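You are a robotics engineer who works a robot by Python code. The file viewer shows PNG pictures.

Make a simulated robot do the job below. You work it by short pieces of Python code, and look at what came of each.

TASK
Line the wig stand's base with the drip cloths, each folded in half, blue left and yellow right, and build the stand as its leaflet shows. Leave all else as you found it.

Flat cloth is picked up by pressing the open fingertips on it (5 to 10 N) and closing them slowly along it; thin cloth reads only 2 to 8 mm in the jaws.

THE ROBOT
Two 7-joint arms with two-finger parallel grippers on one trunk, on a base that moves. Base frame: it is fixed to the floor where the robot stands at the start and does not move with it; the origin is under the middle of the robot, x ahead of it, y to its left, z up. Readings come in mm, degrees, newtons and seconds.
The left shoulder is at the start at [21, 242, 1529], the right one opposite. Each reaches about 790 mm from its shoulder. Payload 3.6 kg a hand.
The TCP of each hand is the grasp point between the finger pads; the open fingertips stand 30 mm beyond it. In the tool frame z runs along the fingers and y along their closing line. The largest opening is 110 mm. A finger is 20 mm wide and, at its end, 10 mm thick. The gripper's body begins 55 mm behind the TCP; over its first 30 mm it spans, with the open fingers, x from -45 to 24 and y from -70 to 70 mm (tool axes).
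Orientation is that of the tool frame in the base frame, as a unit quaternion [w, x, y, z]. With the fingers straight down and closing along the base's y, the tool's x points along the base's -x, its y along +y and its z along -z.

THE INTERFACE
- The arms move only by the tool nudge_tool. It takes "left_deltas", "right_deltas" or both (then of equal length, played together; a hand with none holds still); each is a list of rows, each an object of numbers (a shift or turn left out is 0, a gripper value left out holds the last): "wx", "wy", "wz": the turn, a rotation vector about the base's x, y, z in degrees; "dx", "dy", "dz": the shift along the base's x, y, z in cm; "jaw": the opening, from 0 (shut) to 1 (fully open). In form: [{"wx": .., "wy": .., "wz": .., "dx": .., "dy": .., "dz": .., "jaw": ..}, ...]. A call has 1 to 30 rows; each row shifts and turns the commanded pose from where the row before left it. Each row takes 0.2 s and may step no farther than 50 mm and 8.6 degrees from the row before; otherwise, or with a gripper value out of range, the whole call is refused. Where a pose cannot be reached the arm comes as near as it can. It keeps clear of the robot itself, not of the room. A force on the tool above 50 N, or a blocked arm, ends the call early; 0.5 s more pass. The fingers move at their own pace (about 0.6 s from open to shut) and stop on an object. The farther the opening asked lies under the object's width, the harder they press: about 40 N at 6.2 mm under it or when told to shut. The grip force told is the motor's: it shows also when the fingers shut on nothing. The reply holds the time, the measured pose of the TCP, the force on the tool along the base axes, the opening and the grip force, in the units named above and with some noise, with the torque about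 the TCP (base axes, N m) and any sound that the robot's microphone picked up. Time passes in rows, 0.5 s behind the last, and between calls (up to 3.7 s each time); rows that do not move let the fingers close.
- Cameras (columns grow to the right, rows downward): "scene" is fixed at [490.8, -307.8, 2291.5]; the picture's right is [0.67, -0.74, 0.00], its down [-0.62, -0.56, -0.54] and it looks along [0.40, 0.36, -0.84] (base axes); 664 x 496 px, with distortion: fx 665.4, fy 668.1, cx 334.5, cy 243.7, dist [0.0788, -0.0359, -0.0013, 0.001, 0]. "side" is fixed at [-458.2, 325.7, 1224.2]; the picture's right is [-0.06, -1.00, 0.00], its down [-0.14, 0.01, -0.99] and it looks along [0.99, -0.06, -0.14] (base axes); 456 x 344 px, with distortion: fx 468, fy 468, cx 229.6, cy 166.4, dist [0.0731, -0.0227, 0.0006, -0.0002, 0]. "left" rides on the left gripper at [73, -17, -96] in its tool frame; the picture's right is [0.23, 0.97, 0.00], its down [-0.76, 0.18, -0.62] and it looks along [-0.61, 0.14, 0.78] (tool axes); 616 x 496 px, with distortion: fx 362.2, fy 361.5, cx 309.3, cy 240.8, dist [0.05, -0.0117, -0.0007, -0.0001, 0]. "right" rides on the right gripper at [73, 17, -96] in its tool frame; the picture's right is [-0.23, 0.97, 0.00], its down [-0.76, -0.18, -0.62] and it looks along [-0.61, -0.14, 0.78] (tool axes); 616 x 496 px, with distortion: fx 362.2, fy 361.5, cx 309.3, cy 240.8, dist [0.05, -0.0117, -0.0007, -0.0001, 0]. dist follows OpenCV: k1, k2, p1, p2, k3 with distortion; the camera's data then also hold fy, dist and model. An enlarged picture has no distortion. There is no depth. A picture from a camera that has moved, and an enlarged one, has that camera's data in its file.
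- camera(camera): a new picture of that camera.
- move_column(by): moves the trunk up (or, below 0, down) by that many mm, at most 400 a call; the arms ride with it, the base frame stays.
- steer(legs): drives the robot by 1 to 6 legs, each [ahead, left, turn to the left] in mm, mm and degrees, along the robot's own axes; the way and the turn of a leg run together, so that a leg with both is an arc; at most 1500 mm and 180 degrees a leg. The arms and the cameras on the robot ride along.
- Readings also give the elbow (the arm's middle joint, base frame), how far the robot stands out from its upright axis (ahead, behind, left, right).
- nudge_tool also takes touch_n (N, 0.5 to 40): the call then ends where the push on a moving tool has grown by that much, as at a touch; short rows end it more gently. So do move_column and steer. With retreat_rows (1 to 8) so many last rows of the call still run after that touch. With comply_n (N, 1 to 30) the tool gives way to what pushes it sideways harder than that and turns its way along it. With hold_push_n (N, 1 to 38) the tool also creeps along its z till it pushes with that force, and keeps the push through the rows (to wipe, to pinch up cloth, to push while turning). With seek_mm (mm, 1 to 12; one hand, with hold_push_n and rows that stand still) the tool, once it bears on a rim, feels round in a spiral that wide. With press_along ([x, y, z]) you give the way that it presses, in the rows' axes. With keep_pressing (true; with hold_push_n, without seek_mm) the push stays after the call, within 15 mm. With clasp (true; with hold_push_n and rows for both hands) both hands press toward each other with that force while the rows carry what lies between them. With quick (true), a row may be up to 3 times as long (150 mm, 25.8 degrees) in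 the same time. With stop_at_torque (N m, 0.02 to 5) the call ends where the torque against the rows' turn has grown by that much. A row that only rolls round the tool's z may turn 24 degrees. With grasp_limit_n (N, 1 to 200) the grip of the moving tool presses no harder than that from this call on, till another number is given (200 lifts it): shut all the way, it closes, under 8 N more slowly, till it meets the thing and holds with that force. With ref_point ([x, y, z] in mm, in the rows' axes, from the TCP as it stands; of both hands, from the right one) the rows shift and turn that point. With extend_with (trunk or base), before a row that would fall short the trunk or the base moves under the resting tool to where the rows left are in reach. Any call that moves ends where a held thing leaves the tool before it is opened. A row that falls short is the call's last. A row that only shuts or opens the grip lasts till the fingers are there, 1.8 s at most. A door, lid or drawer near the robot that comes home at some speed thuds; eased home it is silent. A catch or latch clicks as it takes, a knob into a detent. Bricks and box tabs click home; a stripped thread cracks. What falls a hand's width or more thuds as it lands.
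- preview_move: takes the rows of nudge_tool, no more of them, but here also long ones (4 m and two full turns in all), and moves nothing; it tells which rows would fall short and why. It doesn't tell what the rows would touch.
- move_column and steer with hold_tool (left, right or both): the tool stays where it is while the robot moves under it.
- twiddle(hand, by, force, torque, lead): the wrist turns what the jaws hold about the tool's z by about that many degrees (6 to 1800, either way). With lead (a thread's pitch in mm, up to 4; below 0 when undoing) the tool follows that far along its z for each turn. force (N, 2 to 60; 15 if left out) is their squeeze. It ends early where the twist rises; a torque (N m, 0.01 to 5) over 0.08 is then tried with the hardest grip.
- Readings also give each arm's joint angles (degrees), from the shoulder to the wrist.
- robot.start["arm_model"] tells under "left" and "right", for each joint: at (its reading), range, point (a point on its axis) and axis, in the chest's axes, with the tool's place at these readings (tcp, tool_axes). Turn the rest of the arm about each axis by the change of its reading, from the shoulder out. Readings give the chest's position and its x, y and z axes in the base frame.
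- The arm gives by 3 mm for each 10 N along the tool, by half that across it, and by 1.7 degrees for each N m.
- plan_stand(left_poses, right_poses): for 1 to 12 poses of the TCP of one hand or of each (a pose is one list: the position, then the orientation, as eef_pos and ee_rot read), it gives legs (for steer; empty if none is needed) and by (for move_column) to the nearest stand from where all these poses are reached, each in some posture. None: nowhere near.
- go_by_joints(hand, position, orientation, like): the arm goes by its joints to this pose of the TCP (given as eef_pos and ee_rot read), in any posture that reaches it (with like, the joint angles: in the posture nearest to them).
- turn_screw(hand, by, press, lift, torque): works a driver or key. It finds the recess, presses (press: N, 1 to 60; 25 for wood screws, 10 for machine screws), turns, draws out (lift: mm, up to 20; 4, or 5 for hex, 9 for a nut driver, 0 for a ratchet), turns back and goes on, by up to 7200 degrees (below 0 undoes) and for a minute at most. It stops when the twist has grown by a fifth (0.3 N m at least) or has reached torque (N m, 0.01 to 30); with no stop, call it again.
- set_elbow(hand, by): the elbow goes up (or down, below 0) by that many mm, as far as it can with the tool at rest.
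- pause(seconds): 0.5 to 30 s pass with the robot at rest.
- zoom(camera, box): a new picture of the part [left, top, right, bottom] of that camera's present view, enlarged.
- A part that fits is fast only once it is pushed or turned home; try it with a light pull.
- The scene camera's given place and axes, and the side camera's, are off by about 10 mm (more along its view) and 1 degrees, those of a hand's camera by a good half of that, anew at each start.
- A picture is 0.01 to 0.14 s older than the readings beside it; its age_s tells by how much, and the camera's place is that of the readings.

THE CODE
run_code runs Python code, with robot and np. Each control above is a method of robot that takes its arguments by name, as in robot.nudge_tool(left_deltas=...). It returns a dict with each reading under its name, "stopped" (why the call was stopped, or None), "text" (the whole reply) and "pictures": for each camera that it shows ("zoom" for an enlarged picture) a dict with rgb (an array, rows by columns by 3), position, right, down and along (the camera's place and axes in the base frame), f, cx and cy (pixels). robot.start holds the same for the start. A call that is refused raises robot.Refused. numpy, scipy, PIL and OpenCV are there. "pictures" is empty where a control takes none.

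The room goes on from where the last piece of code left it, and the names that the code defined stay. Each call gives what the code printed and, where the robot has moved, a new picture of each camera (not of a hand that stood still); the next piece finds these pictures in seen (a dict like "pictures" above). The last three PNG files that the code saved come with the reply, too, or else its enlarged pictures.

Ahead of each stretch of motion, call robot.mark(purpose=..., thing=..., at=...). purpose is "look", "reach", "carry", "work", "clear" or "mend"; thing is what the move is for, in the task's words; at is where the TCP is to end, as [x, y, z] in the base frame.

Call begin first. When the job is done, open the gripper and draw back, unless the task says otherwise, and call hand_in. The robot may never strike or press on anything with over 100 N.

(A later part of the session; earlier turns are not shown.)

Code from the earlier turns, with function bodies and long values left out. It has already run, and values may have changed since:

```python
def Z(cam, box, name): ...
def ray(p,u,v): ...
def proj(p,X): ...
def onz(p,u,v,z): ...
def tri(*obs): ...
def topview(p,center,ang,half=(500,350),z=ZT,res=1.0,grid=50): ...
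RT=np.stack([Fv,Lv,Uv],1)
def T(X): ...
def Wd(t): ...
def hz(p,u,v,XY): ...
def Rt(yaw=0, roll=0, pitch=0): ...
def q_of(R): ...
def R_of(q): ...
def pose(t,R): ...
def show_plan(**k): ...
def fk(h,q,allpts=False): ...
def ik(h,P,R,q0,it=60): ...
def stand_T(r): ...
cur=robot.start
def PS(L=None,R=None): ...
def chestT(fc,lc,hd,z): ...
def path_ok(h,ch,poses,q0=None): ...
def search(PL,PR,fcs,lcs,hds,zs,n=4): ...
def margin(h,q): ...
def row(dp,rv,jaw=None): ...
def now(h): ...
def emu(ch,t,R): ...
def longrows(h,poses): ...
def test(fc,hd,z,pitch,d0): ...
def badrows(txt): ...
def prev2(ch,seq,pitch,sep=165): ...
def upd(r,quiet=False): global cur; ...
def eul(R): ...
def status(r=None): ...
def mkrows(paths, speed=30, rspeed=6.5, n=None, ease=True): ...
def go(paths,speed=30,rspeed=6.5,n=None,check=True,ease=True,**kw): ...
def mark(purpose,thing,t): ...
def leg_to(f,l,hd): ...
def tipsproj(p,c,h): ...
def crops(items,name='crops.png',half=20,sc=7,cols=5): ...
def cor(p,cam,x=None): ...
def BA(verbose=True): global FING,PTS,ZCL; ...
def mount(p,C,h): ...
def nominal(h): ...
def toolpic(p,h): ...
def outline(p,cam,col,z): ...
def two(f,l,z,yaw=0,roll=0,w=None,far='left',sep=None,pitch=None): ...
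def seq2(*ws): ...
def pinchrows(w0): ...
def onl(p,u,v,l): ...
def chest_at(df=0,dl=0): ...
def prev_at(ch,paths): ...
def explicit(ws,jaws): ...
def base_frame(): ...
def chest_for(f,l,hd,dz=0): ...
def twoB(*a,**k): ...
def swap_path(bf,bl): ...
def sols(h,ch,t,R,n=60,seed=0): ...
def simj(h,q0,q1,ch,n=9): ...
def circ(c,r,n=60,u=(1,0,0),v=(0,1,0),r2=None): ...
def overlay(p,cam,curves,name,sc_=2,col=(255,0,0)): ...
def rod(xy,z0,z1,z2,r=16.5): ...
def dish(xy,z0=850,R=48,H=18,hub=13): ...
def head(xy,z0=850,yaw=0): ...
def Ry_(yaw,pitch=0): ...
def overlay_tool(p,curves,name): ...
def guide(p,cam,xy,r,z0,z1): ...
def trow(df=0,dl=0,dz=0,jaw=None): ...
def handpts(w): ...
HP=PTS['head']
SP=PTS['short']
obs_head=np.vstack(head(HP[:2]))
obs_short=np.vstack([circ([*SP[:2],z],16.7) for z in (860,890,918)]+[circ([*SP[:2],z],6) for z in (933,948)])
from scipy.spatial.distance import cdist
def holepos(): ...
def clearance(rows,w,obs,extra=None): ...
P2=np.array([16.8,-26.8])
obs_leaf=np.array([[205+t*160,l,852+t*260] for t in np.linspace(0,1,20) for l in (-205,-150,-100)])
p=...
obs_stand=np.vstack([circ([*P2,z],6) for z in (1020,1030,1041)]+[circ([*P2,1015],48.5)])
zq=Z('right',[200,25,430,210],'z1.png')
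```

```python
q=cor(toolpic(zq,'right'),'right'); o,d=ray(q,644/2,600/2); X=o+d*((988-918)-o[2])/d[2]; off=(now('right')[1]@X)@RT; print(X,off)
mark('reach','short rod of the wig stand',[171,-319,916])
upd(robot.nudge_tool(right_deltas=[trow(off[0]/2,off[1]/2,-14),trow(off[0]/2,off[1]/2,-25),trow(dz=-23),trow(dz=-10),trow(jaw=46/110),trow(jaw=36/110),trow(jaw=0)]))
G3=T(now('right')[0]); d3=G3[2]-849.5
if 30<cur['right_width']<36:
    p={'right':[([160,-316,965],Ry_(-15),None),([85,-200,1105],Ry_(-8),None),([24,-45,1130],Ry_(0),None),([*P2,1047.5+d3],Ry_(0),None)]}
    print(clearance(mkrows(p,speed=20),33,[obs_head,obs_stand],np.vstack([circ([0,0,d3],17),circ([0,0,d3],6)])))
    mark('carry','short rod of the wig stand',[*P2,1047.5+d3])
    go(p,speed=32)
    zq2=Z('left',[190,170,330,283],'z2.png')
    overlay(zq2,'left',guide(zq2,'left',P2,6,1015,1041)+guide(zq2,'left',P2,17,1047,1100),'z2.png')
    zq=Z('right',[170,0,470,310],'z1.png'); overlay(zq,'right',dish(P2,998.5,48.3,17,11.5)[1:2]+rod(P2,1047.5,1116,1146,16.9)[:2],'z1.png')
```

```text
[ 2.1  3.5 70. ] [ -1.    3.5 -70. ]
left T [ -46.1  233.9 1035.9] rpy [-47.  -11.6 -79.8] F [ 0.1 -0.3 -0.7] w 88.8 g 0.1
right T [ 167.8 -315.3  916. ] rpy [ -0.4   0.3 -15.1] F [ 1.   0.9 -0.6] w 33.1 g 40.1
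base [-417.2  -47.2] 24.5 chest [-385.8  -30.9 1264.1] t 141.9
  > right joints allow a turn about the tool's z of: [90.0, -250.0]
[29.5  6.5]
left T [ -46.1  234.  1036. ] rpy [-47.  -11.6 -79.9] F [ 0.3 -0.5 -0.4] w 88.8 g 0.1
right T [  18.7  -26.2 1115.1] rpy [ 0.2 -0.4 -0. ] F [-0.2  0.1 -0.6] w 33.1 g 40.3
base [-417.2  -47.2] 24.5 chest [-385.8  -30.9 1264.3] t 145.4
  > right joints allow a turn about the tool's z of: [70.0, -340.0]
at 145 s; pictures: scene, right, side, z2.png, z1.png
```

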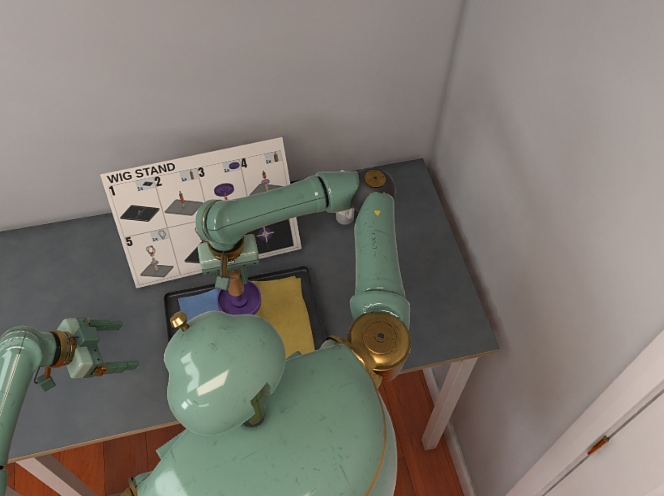

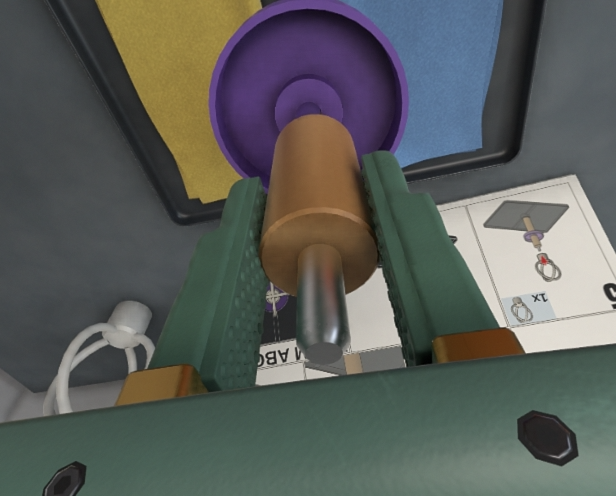

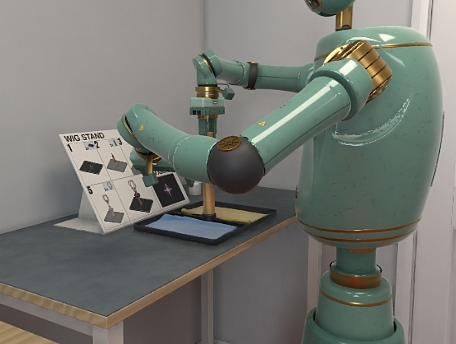

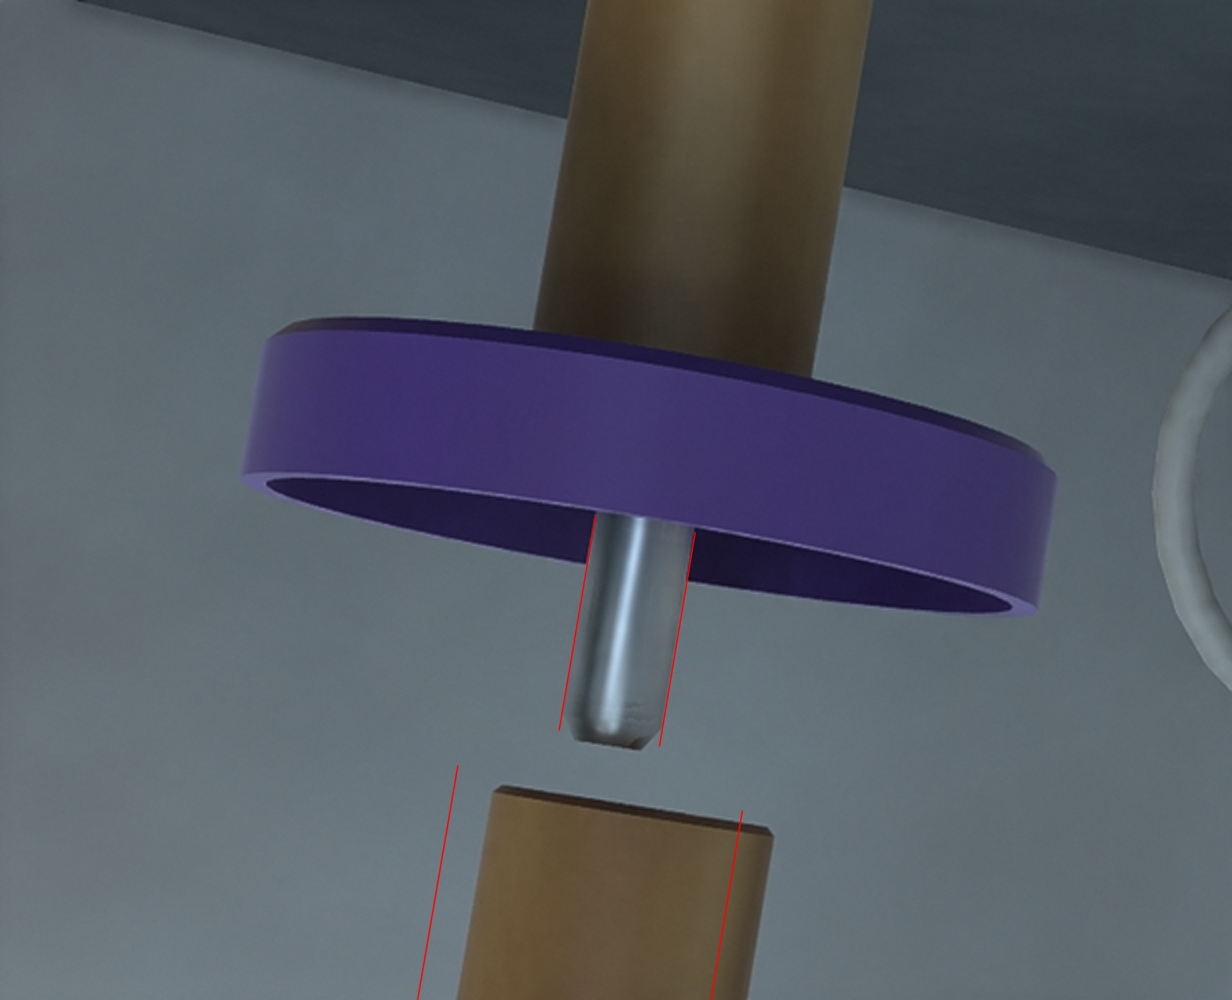

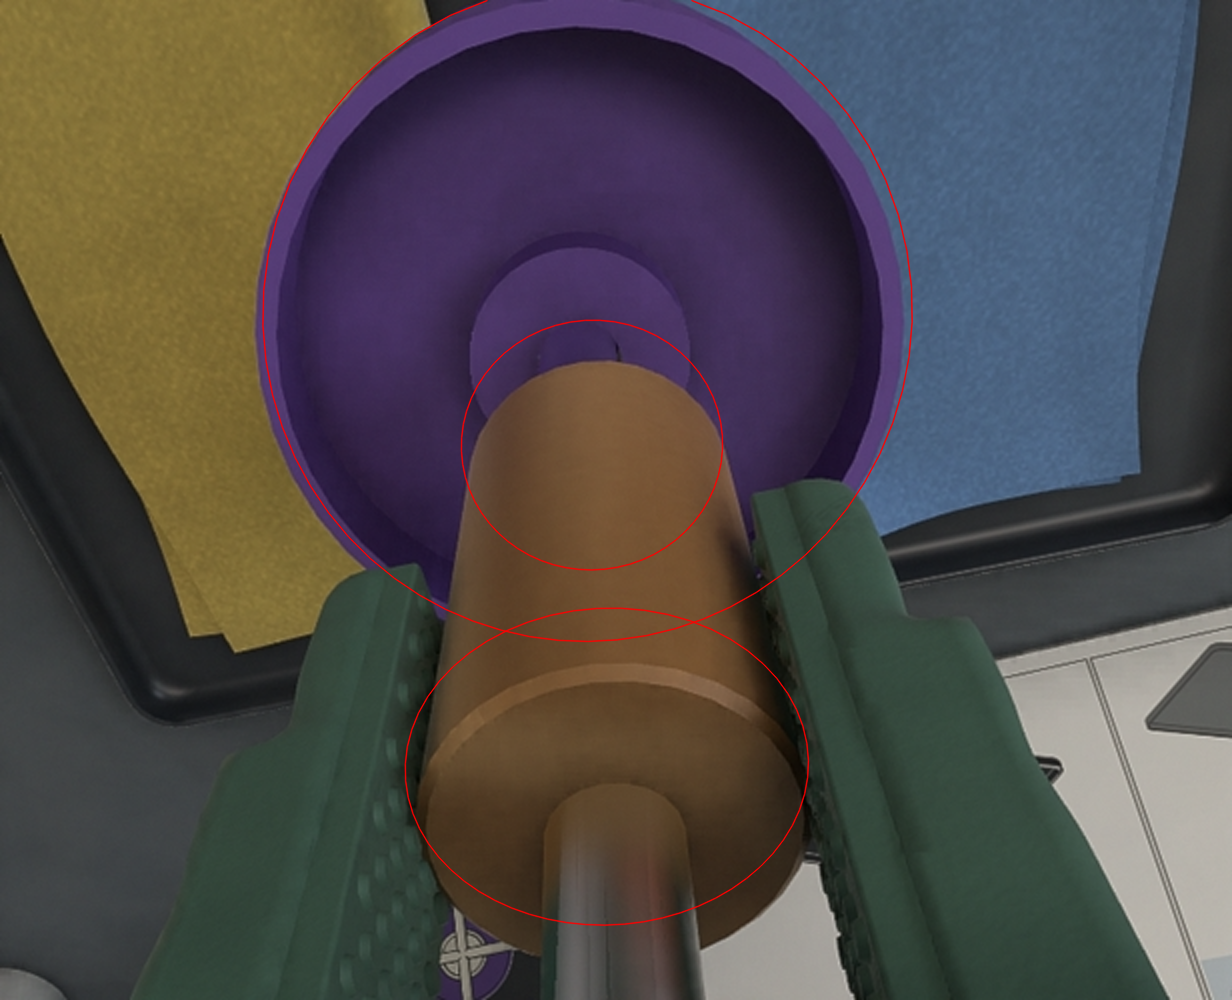

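```python
mark('carry','short rod of the wig stand',[14.5,-28,1077])
upd(robot.nudge_tool(right_deltas=[trow(-4.1,-1.8,-1),trow(dz=-3),trow(dz=-3),trow(dz=-3)]+[trow(dz=-5)]*5+[trow(dz=-2.5)]*4,touch_n=5))
z_=T(now('right')[0])[2]; print('bottom',z_-d3)
if z_-d3<1014:
    mark('work','short rod of the wig stand',[14.5,-28,1076])
    upd(robot.nudge_tool(right_deltas=[trow()]*5,hold_push_n=28))
zq2=Z('left',[190,170,330,283],'z2.png'); zq=Z('right',[230,50,400,190],'z1.png')
```

```text
STOPPED: stopped in row 12 (right hand): the force on the tool changed by as much as was asked; the commanded pose now lies on the row's line, as far along as the tool got
left T [ -46.3  234.  1036. ] rpy [-47.  -11.6 -79.9] F [ 0.2 -0.7 -0.6] w 88.8 g 0.0
right T [  14.   -28.6 1077.7] rpy [ 0.2 -0.4 -0. ] F [-1.   0.6 -1.2] w 33.1 g 39.9
base [-417.2  -47.2] 24.5 chest [-386.   -30.8 1264.3] t 148.2
  > right joints allow a turn about the tool's z of: [70.0, -340.0]
  > stopped in row 12 (right hand): the force on the tool changed by as much as was asked; the commanded pose now lies on the row's line, as far along as the tool got
bottom 1011.2
left T [ -45.9  233.7 1035.3] rpy [-47.  -11.7 -79.8] F [ 0.4 -0.4  0.1] w 88.8 g 0.1
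right T [  15.1  -26.6 1077.5] rpy [ 0.3 -0.4 -0. ] F [-1.1 -1.  29.2] w 33.1 g 39.9
base [-417.2  -47.2] 24.5 chest [-388.5  -30.7 1263.2] t 149.3
  > right joints allow a turn about the tool's z of: [70.0, -340.0]
at 149 s; pictures: scene, right, side, z2.png, z1.png
```

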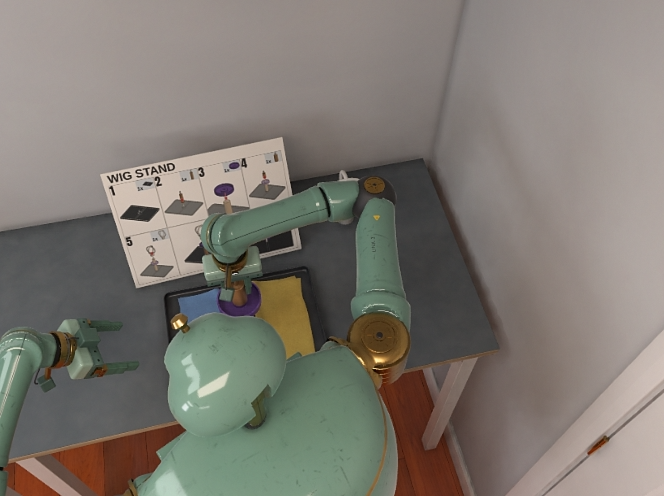

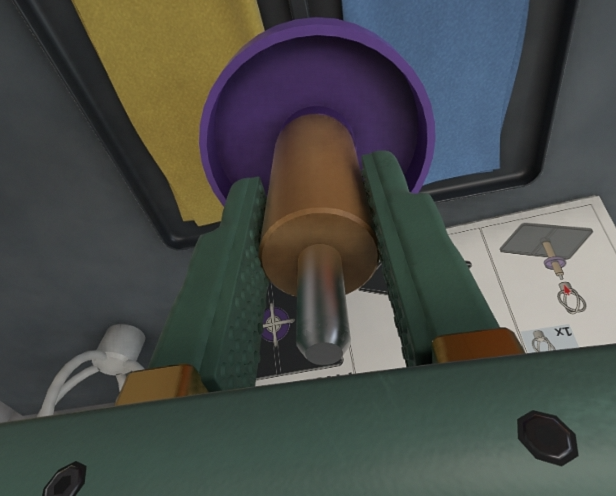

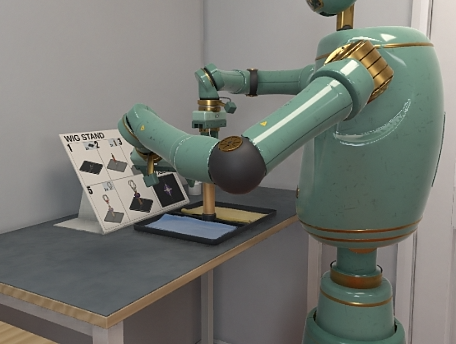

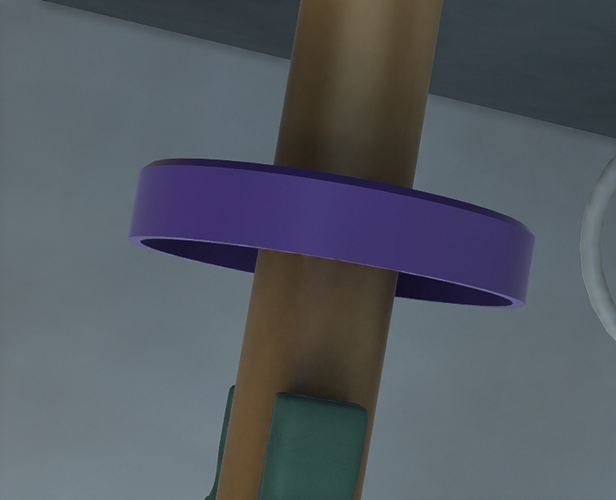

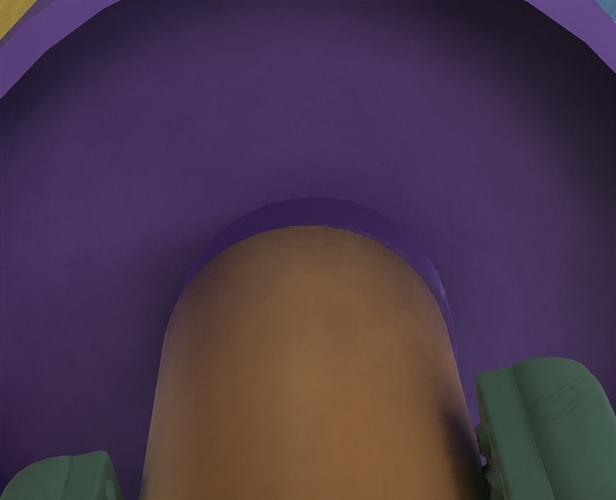

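```python
upd(robot.nudge_tool(right_deltas=[trow(dz=6),trow(dz=6),trow(dz=2.5)]+[trow()]*2))
zq2=Z('left',[190,170,330,283],'z2.png'); zq=Z('right',[230,50,400,190],'z1.png'); zb_=Z('side',[196,203,222,223],'z3.png')
```

```text
left T [ -44.8  233.1 1036. ] rpy [-47.  -11.6 -79.9] F [-0.2 -0.8  0.7] w 88.8 g 0.0
right T [  14.7  -28.  1082.5] rpy [ 0.3 -0.3 -0. ] F [-0.1 -0.2 -0.3] w 33.1 g 40.3
base [-417.2  -47.2] 24.5 chest [-387.5  -30.1 1265.5] t 150.5
  > right joints allow a turn about the tool's z of: [70.0, -340.0]
at 151 s; pictures: scene, right, side, z2.png, z1.png, z3.png
```

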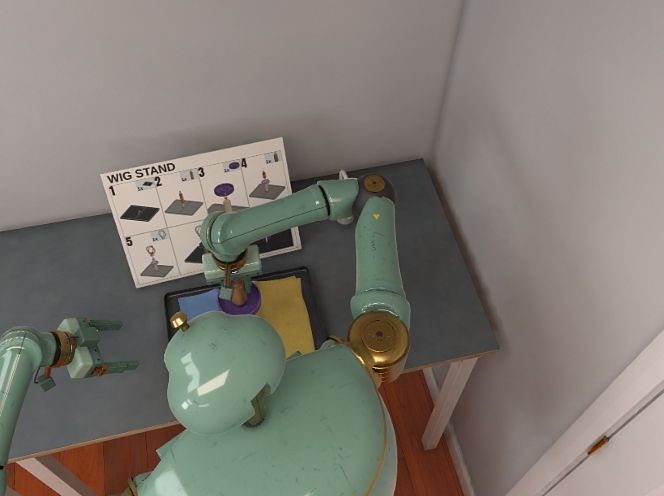

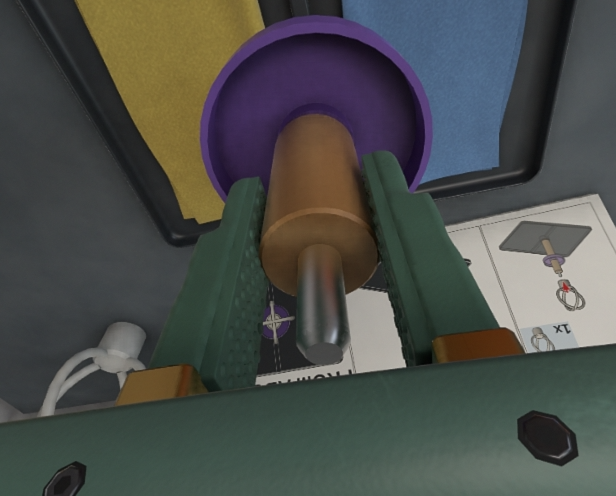

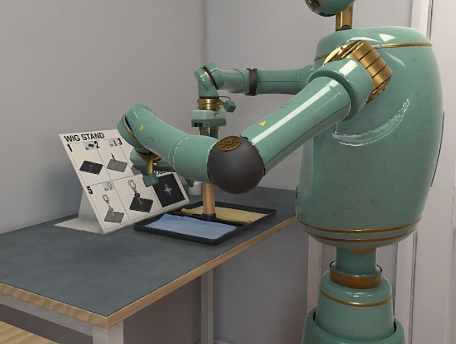

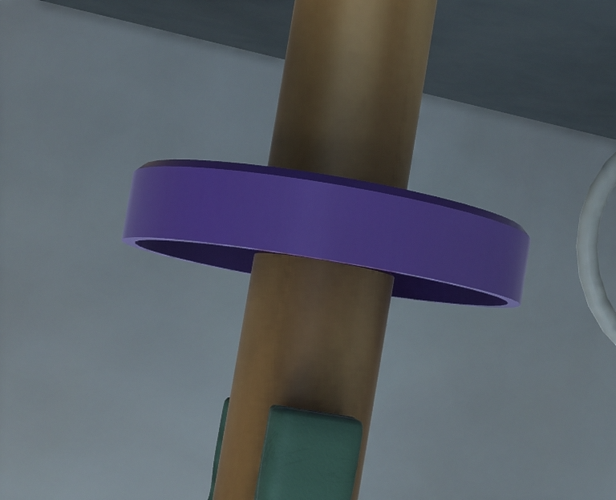

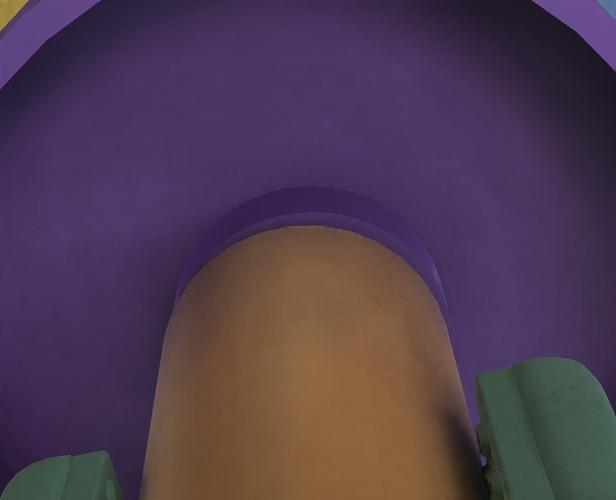

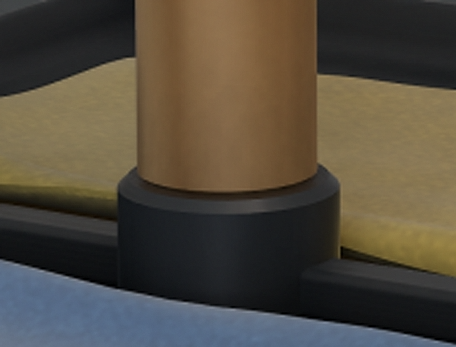

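```python
mark('carry','short rod of the wig stand',[14.7,-28,1077])
upd(robot.nudge_tool(right_deltas=[trow(dz=-4),trow(dz=-2.5)]))
mark('clear','short rod of the wig stand',[14.7,-28,1150])
upd(robot.nudge_tool(right_deltas=[trow(jaw=60/110)]),True)
P3=P2.copy()
obs_stand=np.vstack([circ([*P2,z],6) for z in (1090,1100,1110)]+[circ([*P2,z],17) for z in (1050,1065,1080)]+[circ([*P2,1015],48.5)])
p={'right':[([15,-28,1135],Ry_(0),60),([45,-75,1165],Ry_(6),60),([200,-295,1130],Ry_(36),60),([*HP[:2],1056],Ry_(45),60)]}
print(clearance(mkrows(p,speed=20),60,[obs_head,obs_stand,obs_leaf]))
t=robot.preview_move(**mkrows({'right':p['right']+[([*HP[:2],1010],Ry_(45))]},speed=32))['text']; print(t)
if 'every row' in t:
    mark('reach','head of the wig stand',[*HP[:2],1056])
    go(p,speed=32)
    zq=Z('right',[110,0,520,330],'z1.png'); overlay(zq,'right',head(HP[:2],849.5),'z1.png')
    zq2=Z('left',[160,160,360,320],'z2.png')
    overlay(zq2,'left',guide(zq2,'left',P2,6,1080,1110)+guide(zq2,'left',P2,17,1016,1080),'z2.png')
```

```text
left T [ -43.9  233.5 1034.4] rpy [-47.  -11.6 -79.9] F [ 0.4  0.1 -0.1] w 88.8 g 0.0
right T [  14.   -28.7 1078.4] rpy [ 0.3 -0.3 -0. ] F [-1.1 -0.9  7. ] w 33.1 g 40.0
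base [-417.2  -47.2] 24.5 chest [-386.   -31.2 1263.8] t 151.2
  > right joints allow a turn about the tool's z of: [70.0, -340.0]
[29.6 13.6 91.2]
every row is in reach
left T [ -44.4  233.1 1034.3] rpy [-47.  -11.6 -79.8] F [0.2 1.5 0.3] w 88.8 g 0.1
right T [ 292.  -335.7 1052.8] rpy [-0.2  0.2 44.9] F [-0.2 -0.5  0.1] w 59.8 g 0.0
base [-417.2  -47.2] 24.5 chest [-386.9  -31.5 1265.4] t 156.4
  > right joints allow a turn about the tool's z of: [170.0, -180.0]
at 156 s; pictures: scene, right, side, z1.png, z2.png
```

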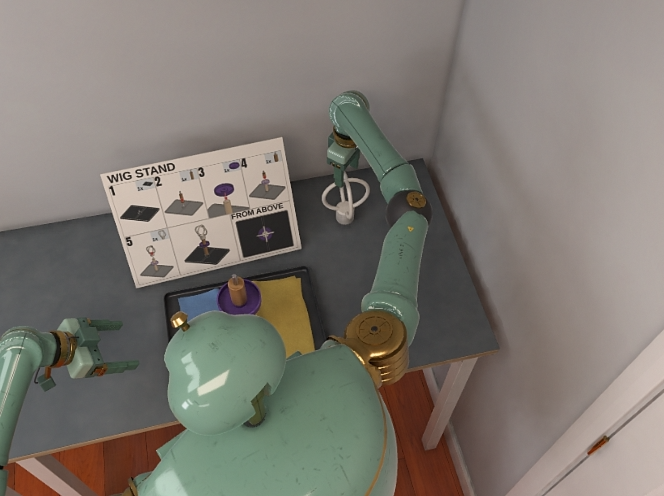

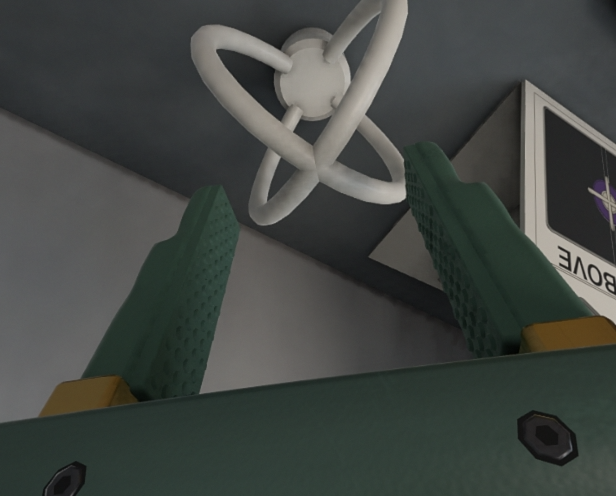

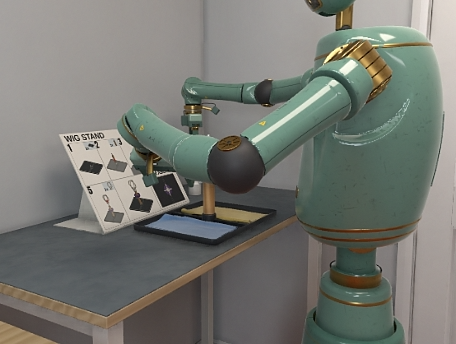

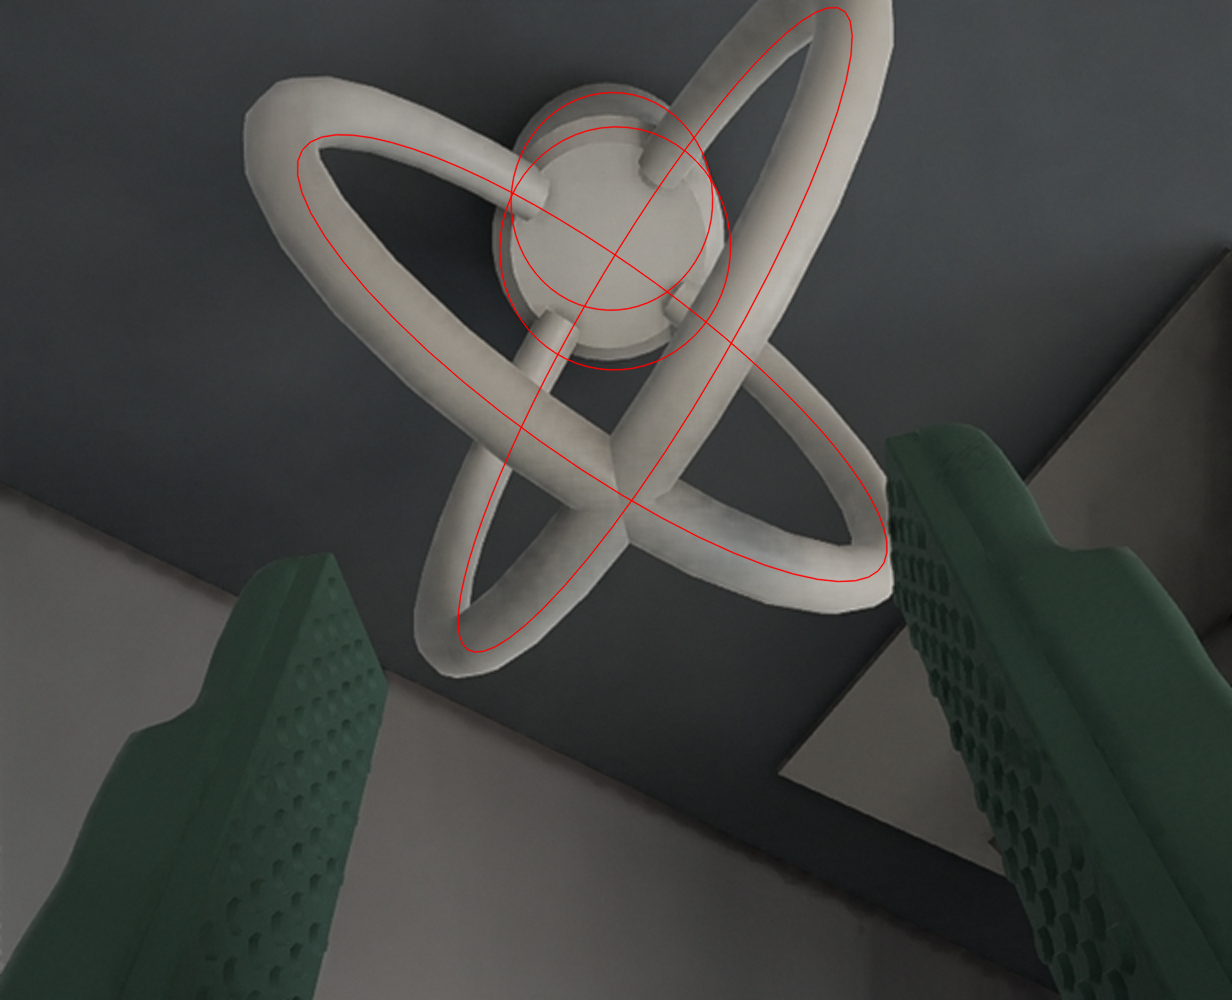

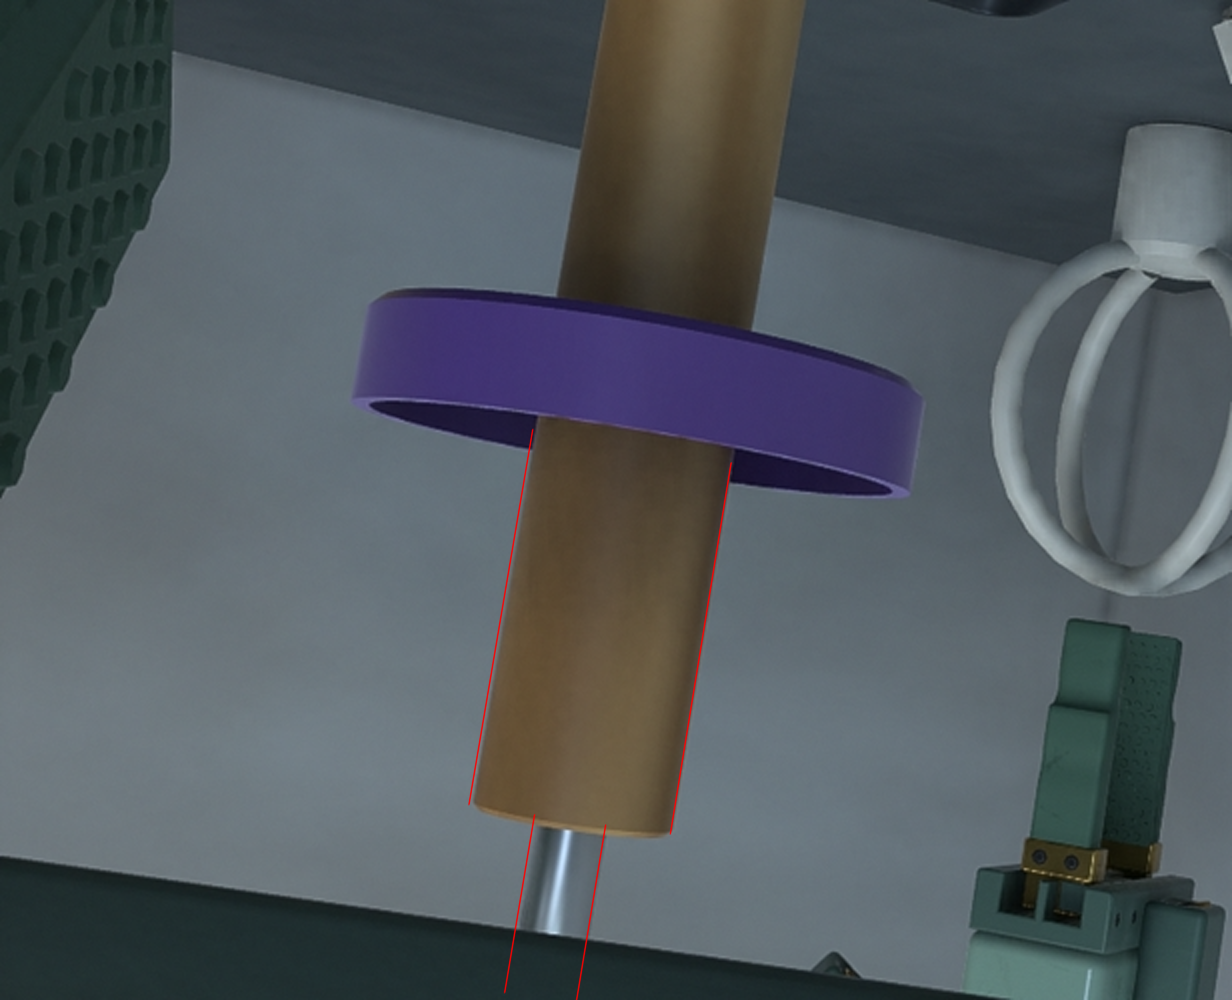

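```python
q=cor(toolpic(zq,'right'),'right'); zt_=T(now('right')[0])[2]+0.8; offs=[]
for (u,v,z) in ((621,487,1005),(609,243,894.5)):
    o,d=ray(q,u/2,v/2); X=o+d*((zt_-z)-o[2])/d[2]; offs.append((now('right')[1]@X)@RT); print(X,offs[-1],T(onz(cor(zq,'right'),u/2,v/2,z)))
off=np.mean(offs,0)
mark('reach','head of the wig stand',[291,-337,1006])
upd(robot.nudge_tool(right_deltas=[trow(off[0]/2,off[1]/2,-12),trow(off[0]/2,off[1]/2,-22),trow(dz=-13),trow(jaw=50/110),trow(jaw=42/110),trow(jaw=36/110),trow(jaw=0)]))
G4=T(now('right')[0]); d4=G4[2]-849.5; print(cur['right_moment'])
zq=Z('right',[110,0,520,330],'z1.png'); overlay_tool(zq,[circ([0,0,d4],23.5),circ([0,0,d4-45],20)],'z1.png')
zq2=Z('left',[295,170,395,300],'z2.png')
```

```text
[ 1.2  1.1 48.6] [ -1.9  -0.2 -48.6] [ 289.9 -337.9 1005. ]
[  1.8   1.4 159.1] [  -2.9   -0.9 -159.1] [ 288.9 -338.4  894.5]
left T [ -44.4  233.1 1034.2] rpy [-47.  -11.6 -79.8] F [ 0.8 -0.1  0.4] w 88.8 g 0.0
right T [ 288.1 -338.3 1007.3] rpy [-0.2  0.4 44.9] F [-0.1 -0.1 -1.2] w 32.7 g 40.1
base [-417.2  -47.2] 24.5 chest [-386.9  -31.5 1265.4] t 158.6
  > right joints allow a turn about the tool's z of: [170.0, -180.0]
[-0.03, 0.03, 0.0]
at 159 s; pictures: scene, right, side, z1.png, z2.png
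```

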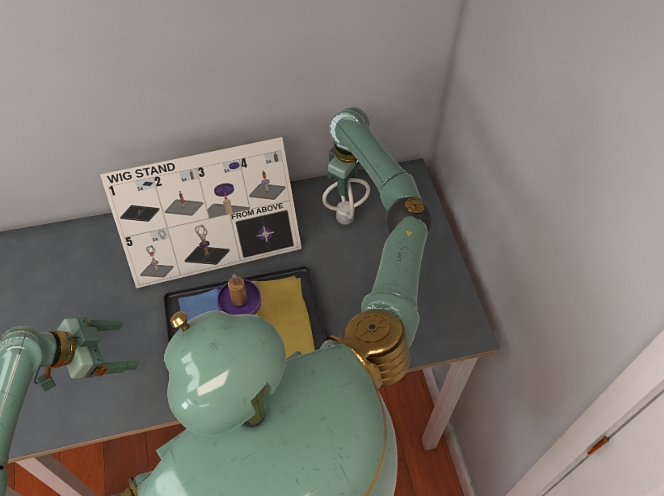

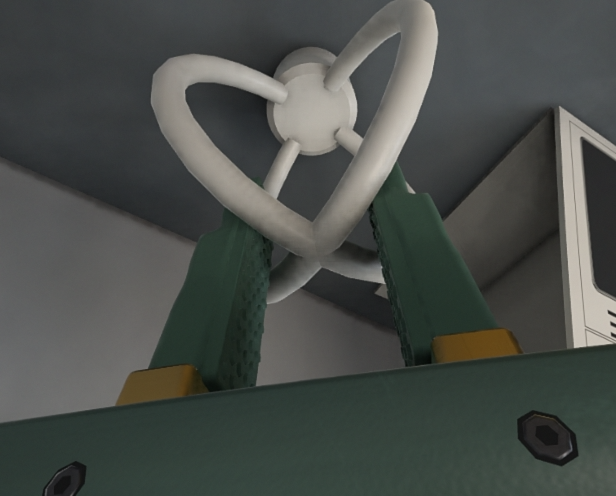

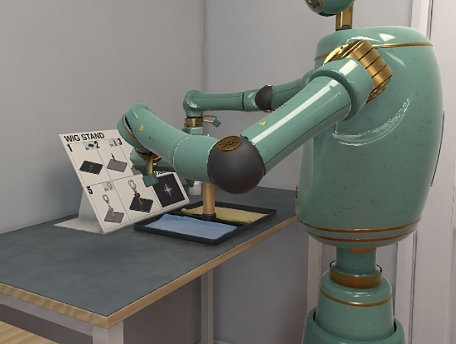

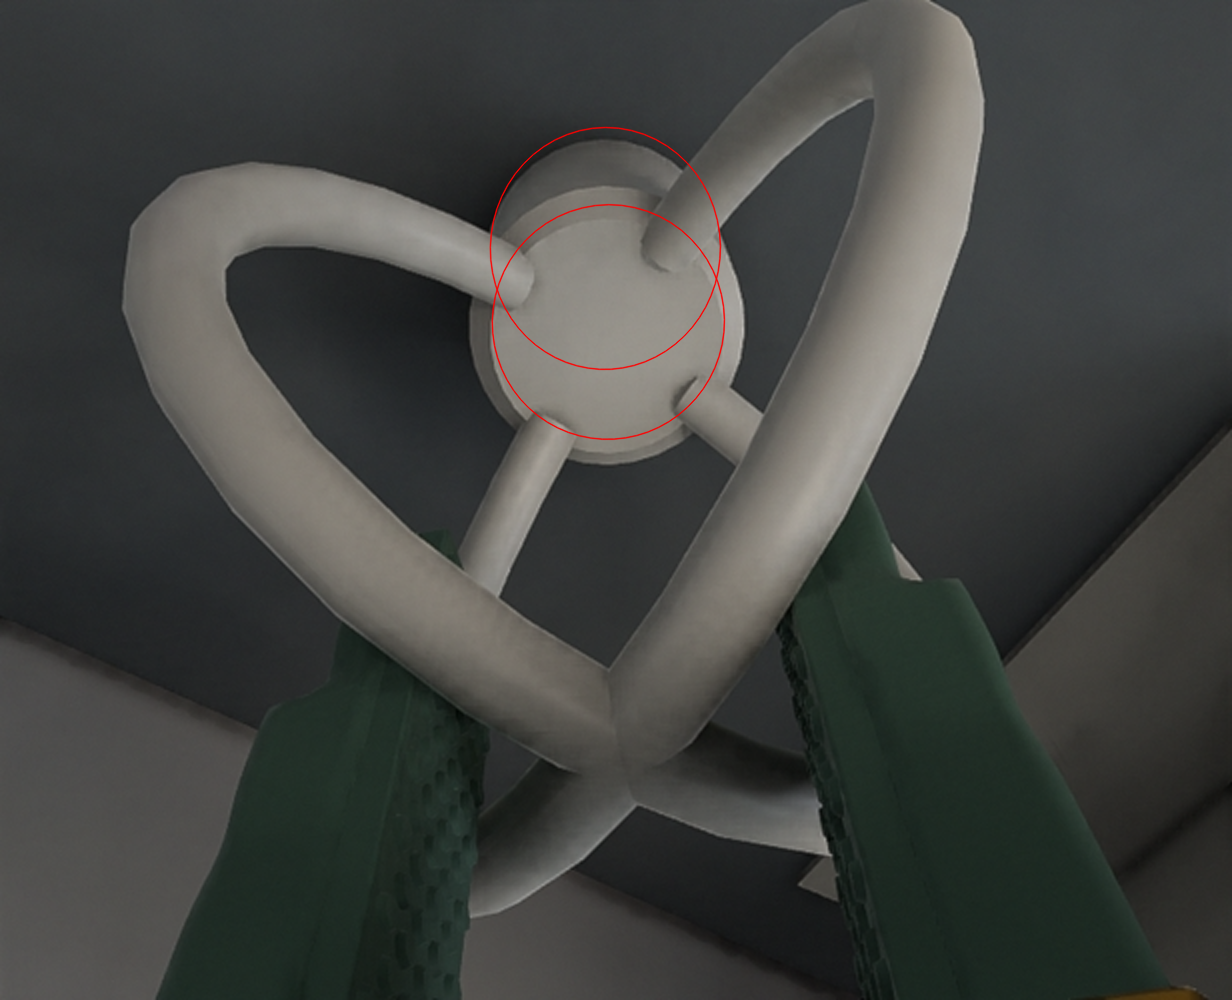

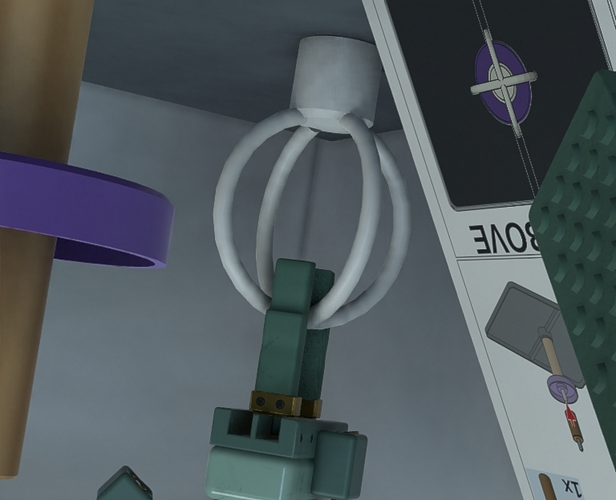

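```python
mark('carry','head of the wig stand',[*P2,1117+d4])
upd(robot.move_column(by=150))
extra=np.vstack([circ([0,0,d4],23.5),circ([0,0,d4],8)]+[circ([0,0,d4-97],63,u=(0.707,s*0.707,0),v=(0,0,1)) for s in(-1,1)])
p={'right':[([190,-300,1225],Ry_(45),None),([85,-140,1290],Ry_(45),None),([22,-38,1294],Ry_(45),None),([P2[0]-0.7,P2[1]-0.7,1117+d4],Ry_(45),None)]}
print(clearance(mkrows(p,speed=20),33,[obs_stand,obs_leaf],extra))
go(p,speed=28)
zq2=Z('left',[200,100,340,213],'z2.png')
overlay(zq2,'left',guide(zq2,'left',P2,6,1080,1110)+guide(zq2,'left',P2,23.5,1117,1158),'z2.png')
zq=Z('right',[200,0,420,177],'z1.png'); overlay(zq,'right',[circ([*P2,1016],48.3),circ([*P2,1159],23.5)],'z1.png')
zq3=Z('side',[175,115,245,168],'z3.png')
overlay(zq3,'side',guide(zq3,'side',P2,6,1080,1110)+guide(zq3,'side',P2,23.5,1117,1158),'z3.png')
```

```text
left T [ -43.1  232.8 1184.2] rpy [-47.  -11.6 -79.8] F [ 0.2  0.8 -0.3] w 88.8 g 0.1
right T [ 287.6 -337.6 1155.9] rpy [-0.3  0.1 44.9] F [-0.   0.7 -1.1] w 32.6 g 40.1
base [-417.2  -47.2] 24.5 chest [-407.   -39.8 1414.1] t 161.0
[ 7.1 89.7]
left T [ -43.6  233.4 1186.9] rpy [-47.  -11.6 -79.9] F [-0.6 -0.   0.2] w 88.8 g 0.2
right T [  18.6  -27.4 1275.3] rpy [ 0.2 -0.  44.9] F [ 0.   0.  -1.2] w 32.6 g 40.0
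base [-417.2  -47.2] 24.5 chest [-407.5  -41.  1412.1] t 164.9
  > right joints allow a turn about the tool's z of: [120.0, -290.0]
at 165 s; pictures: scene, right, left, side, z2.png, z1.png, z3.png
```

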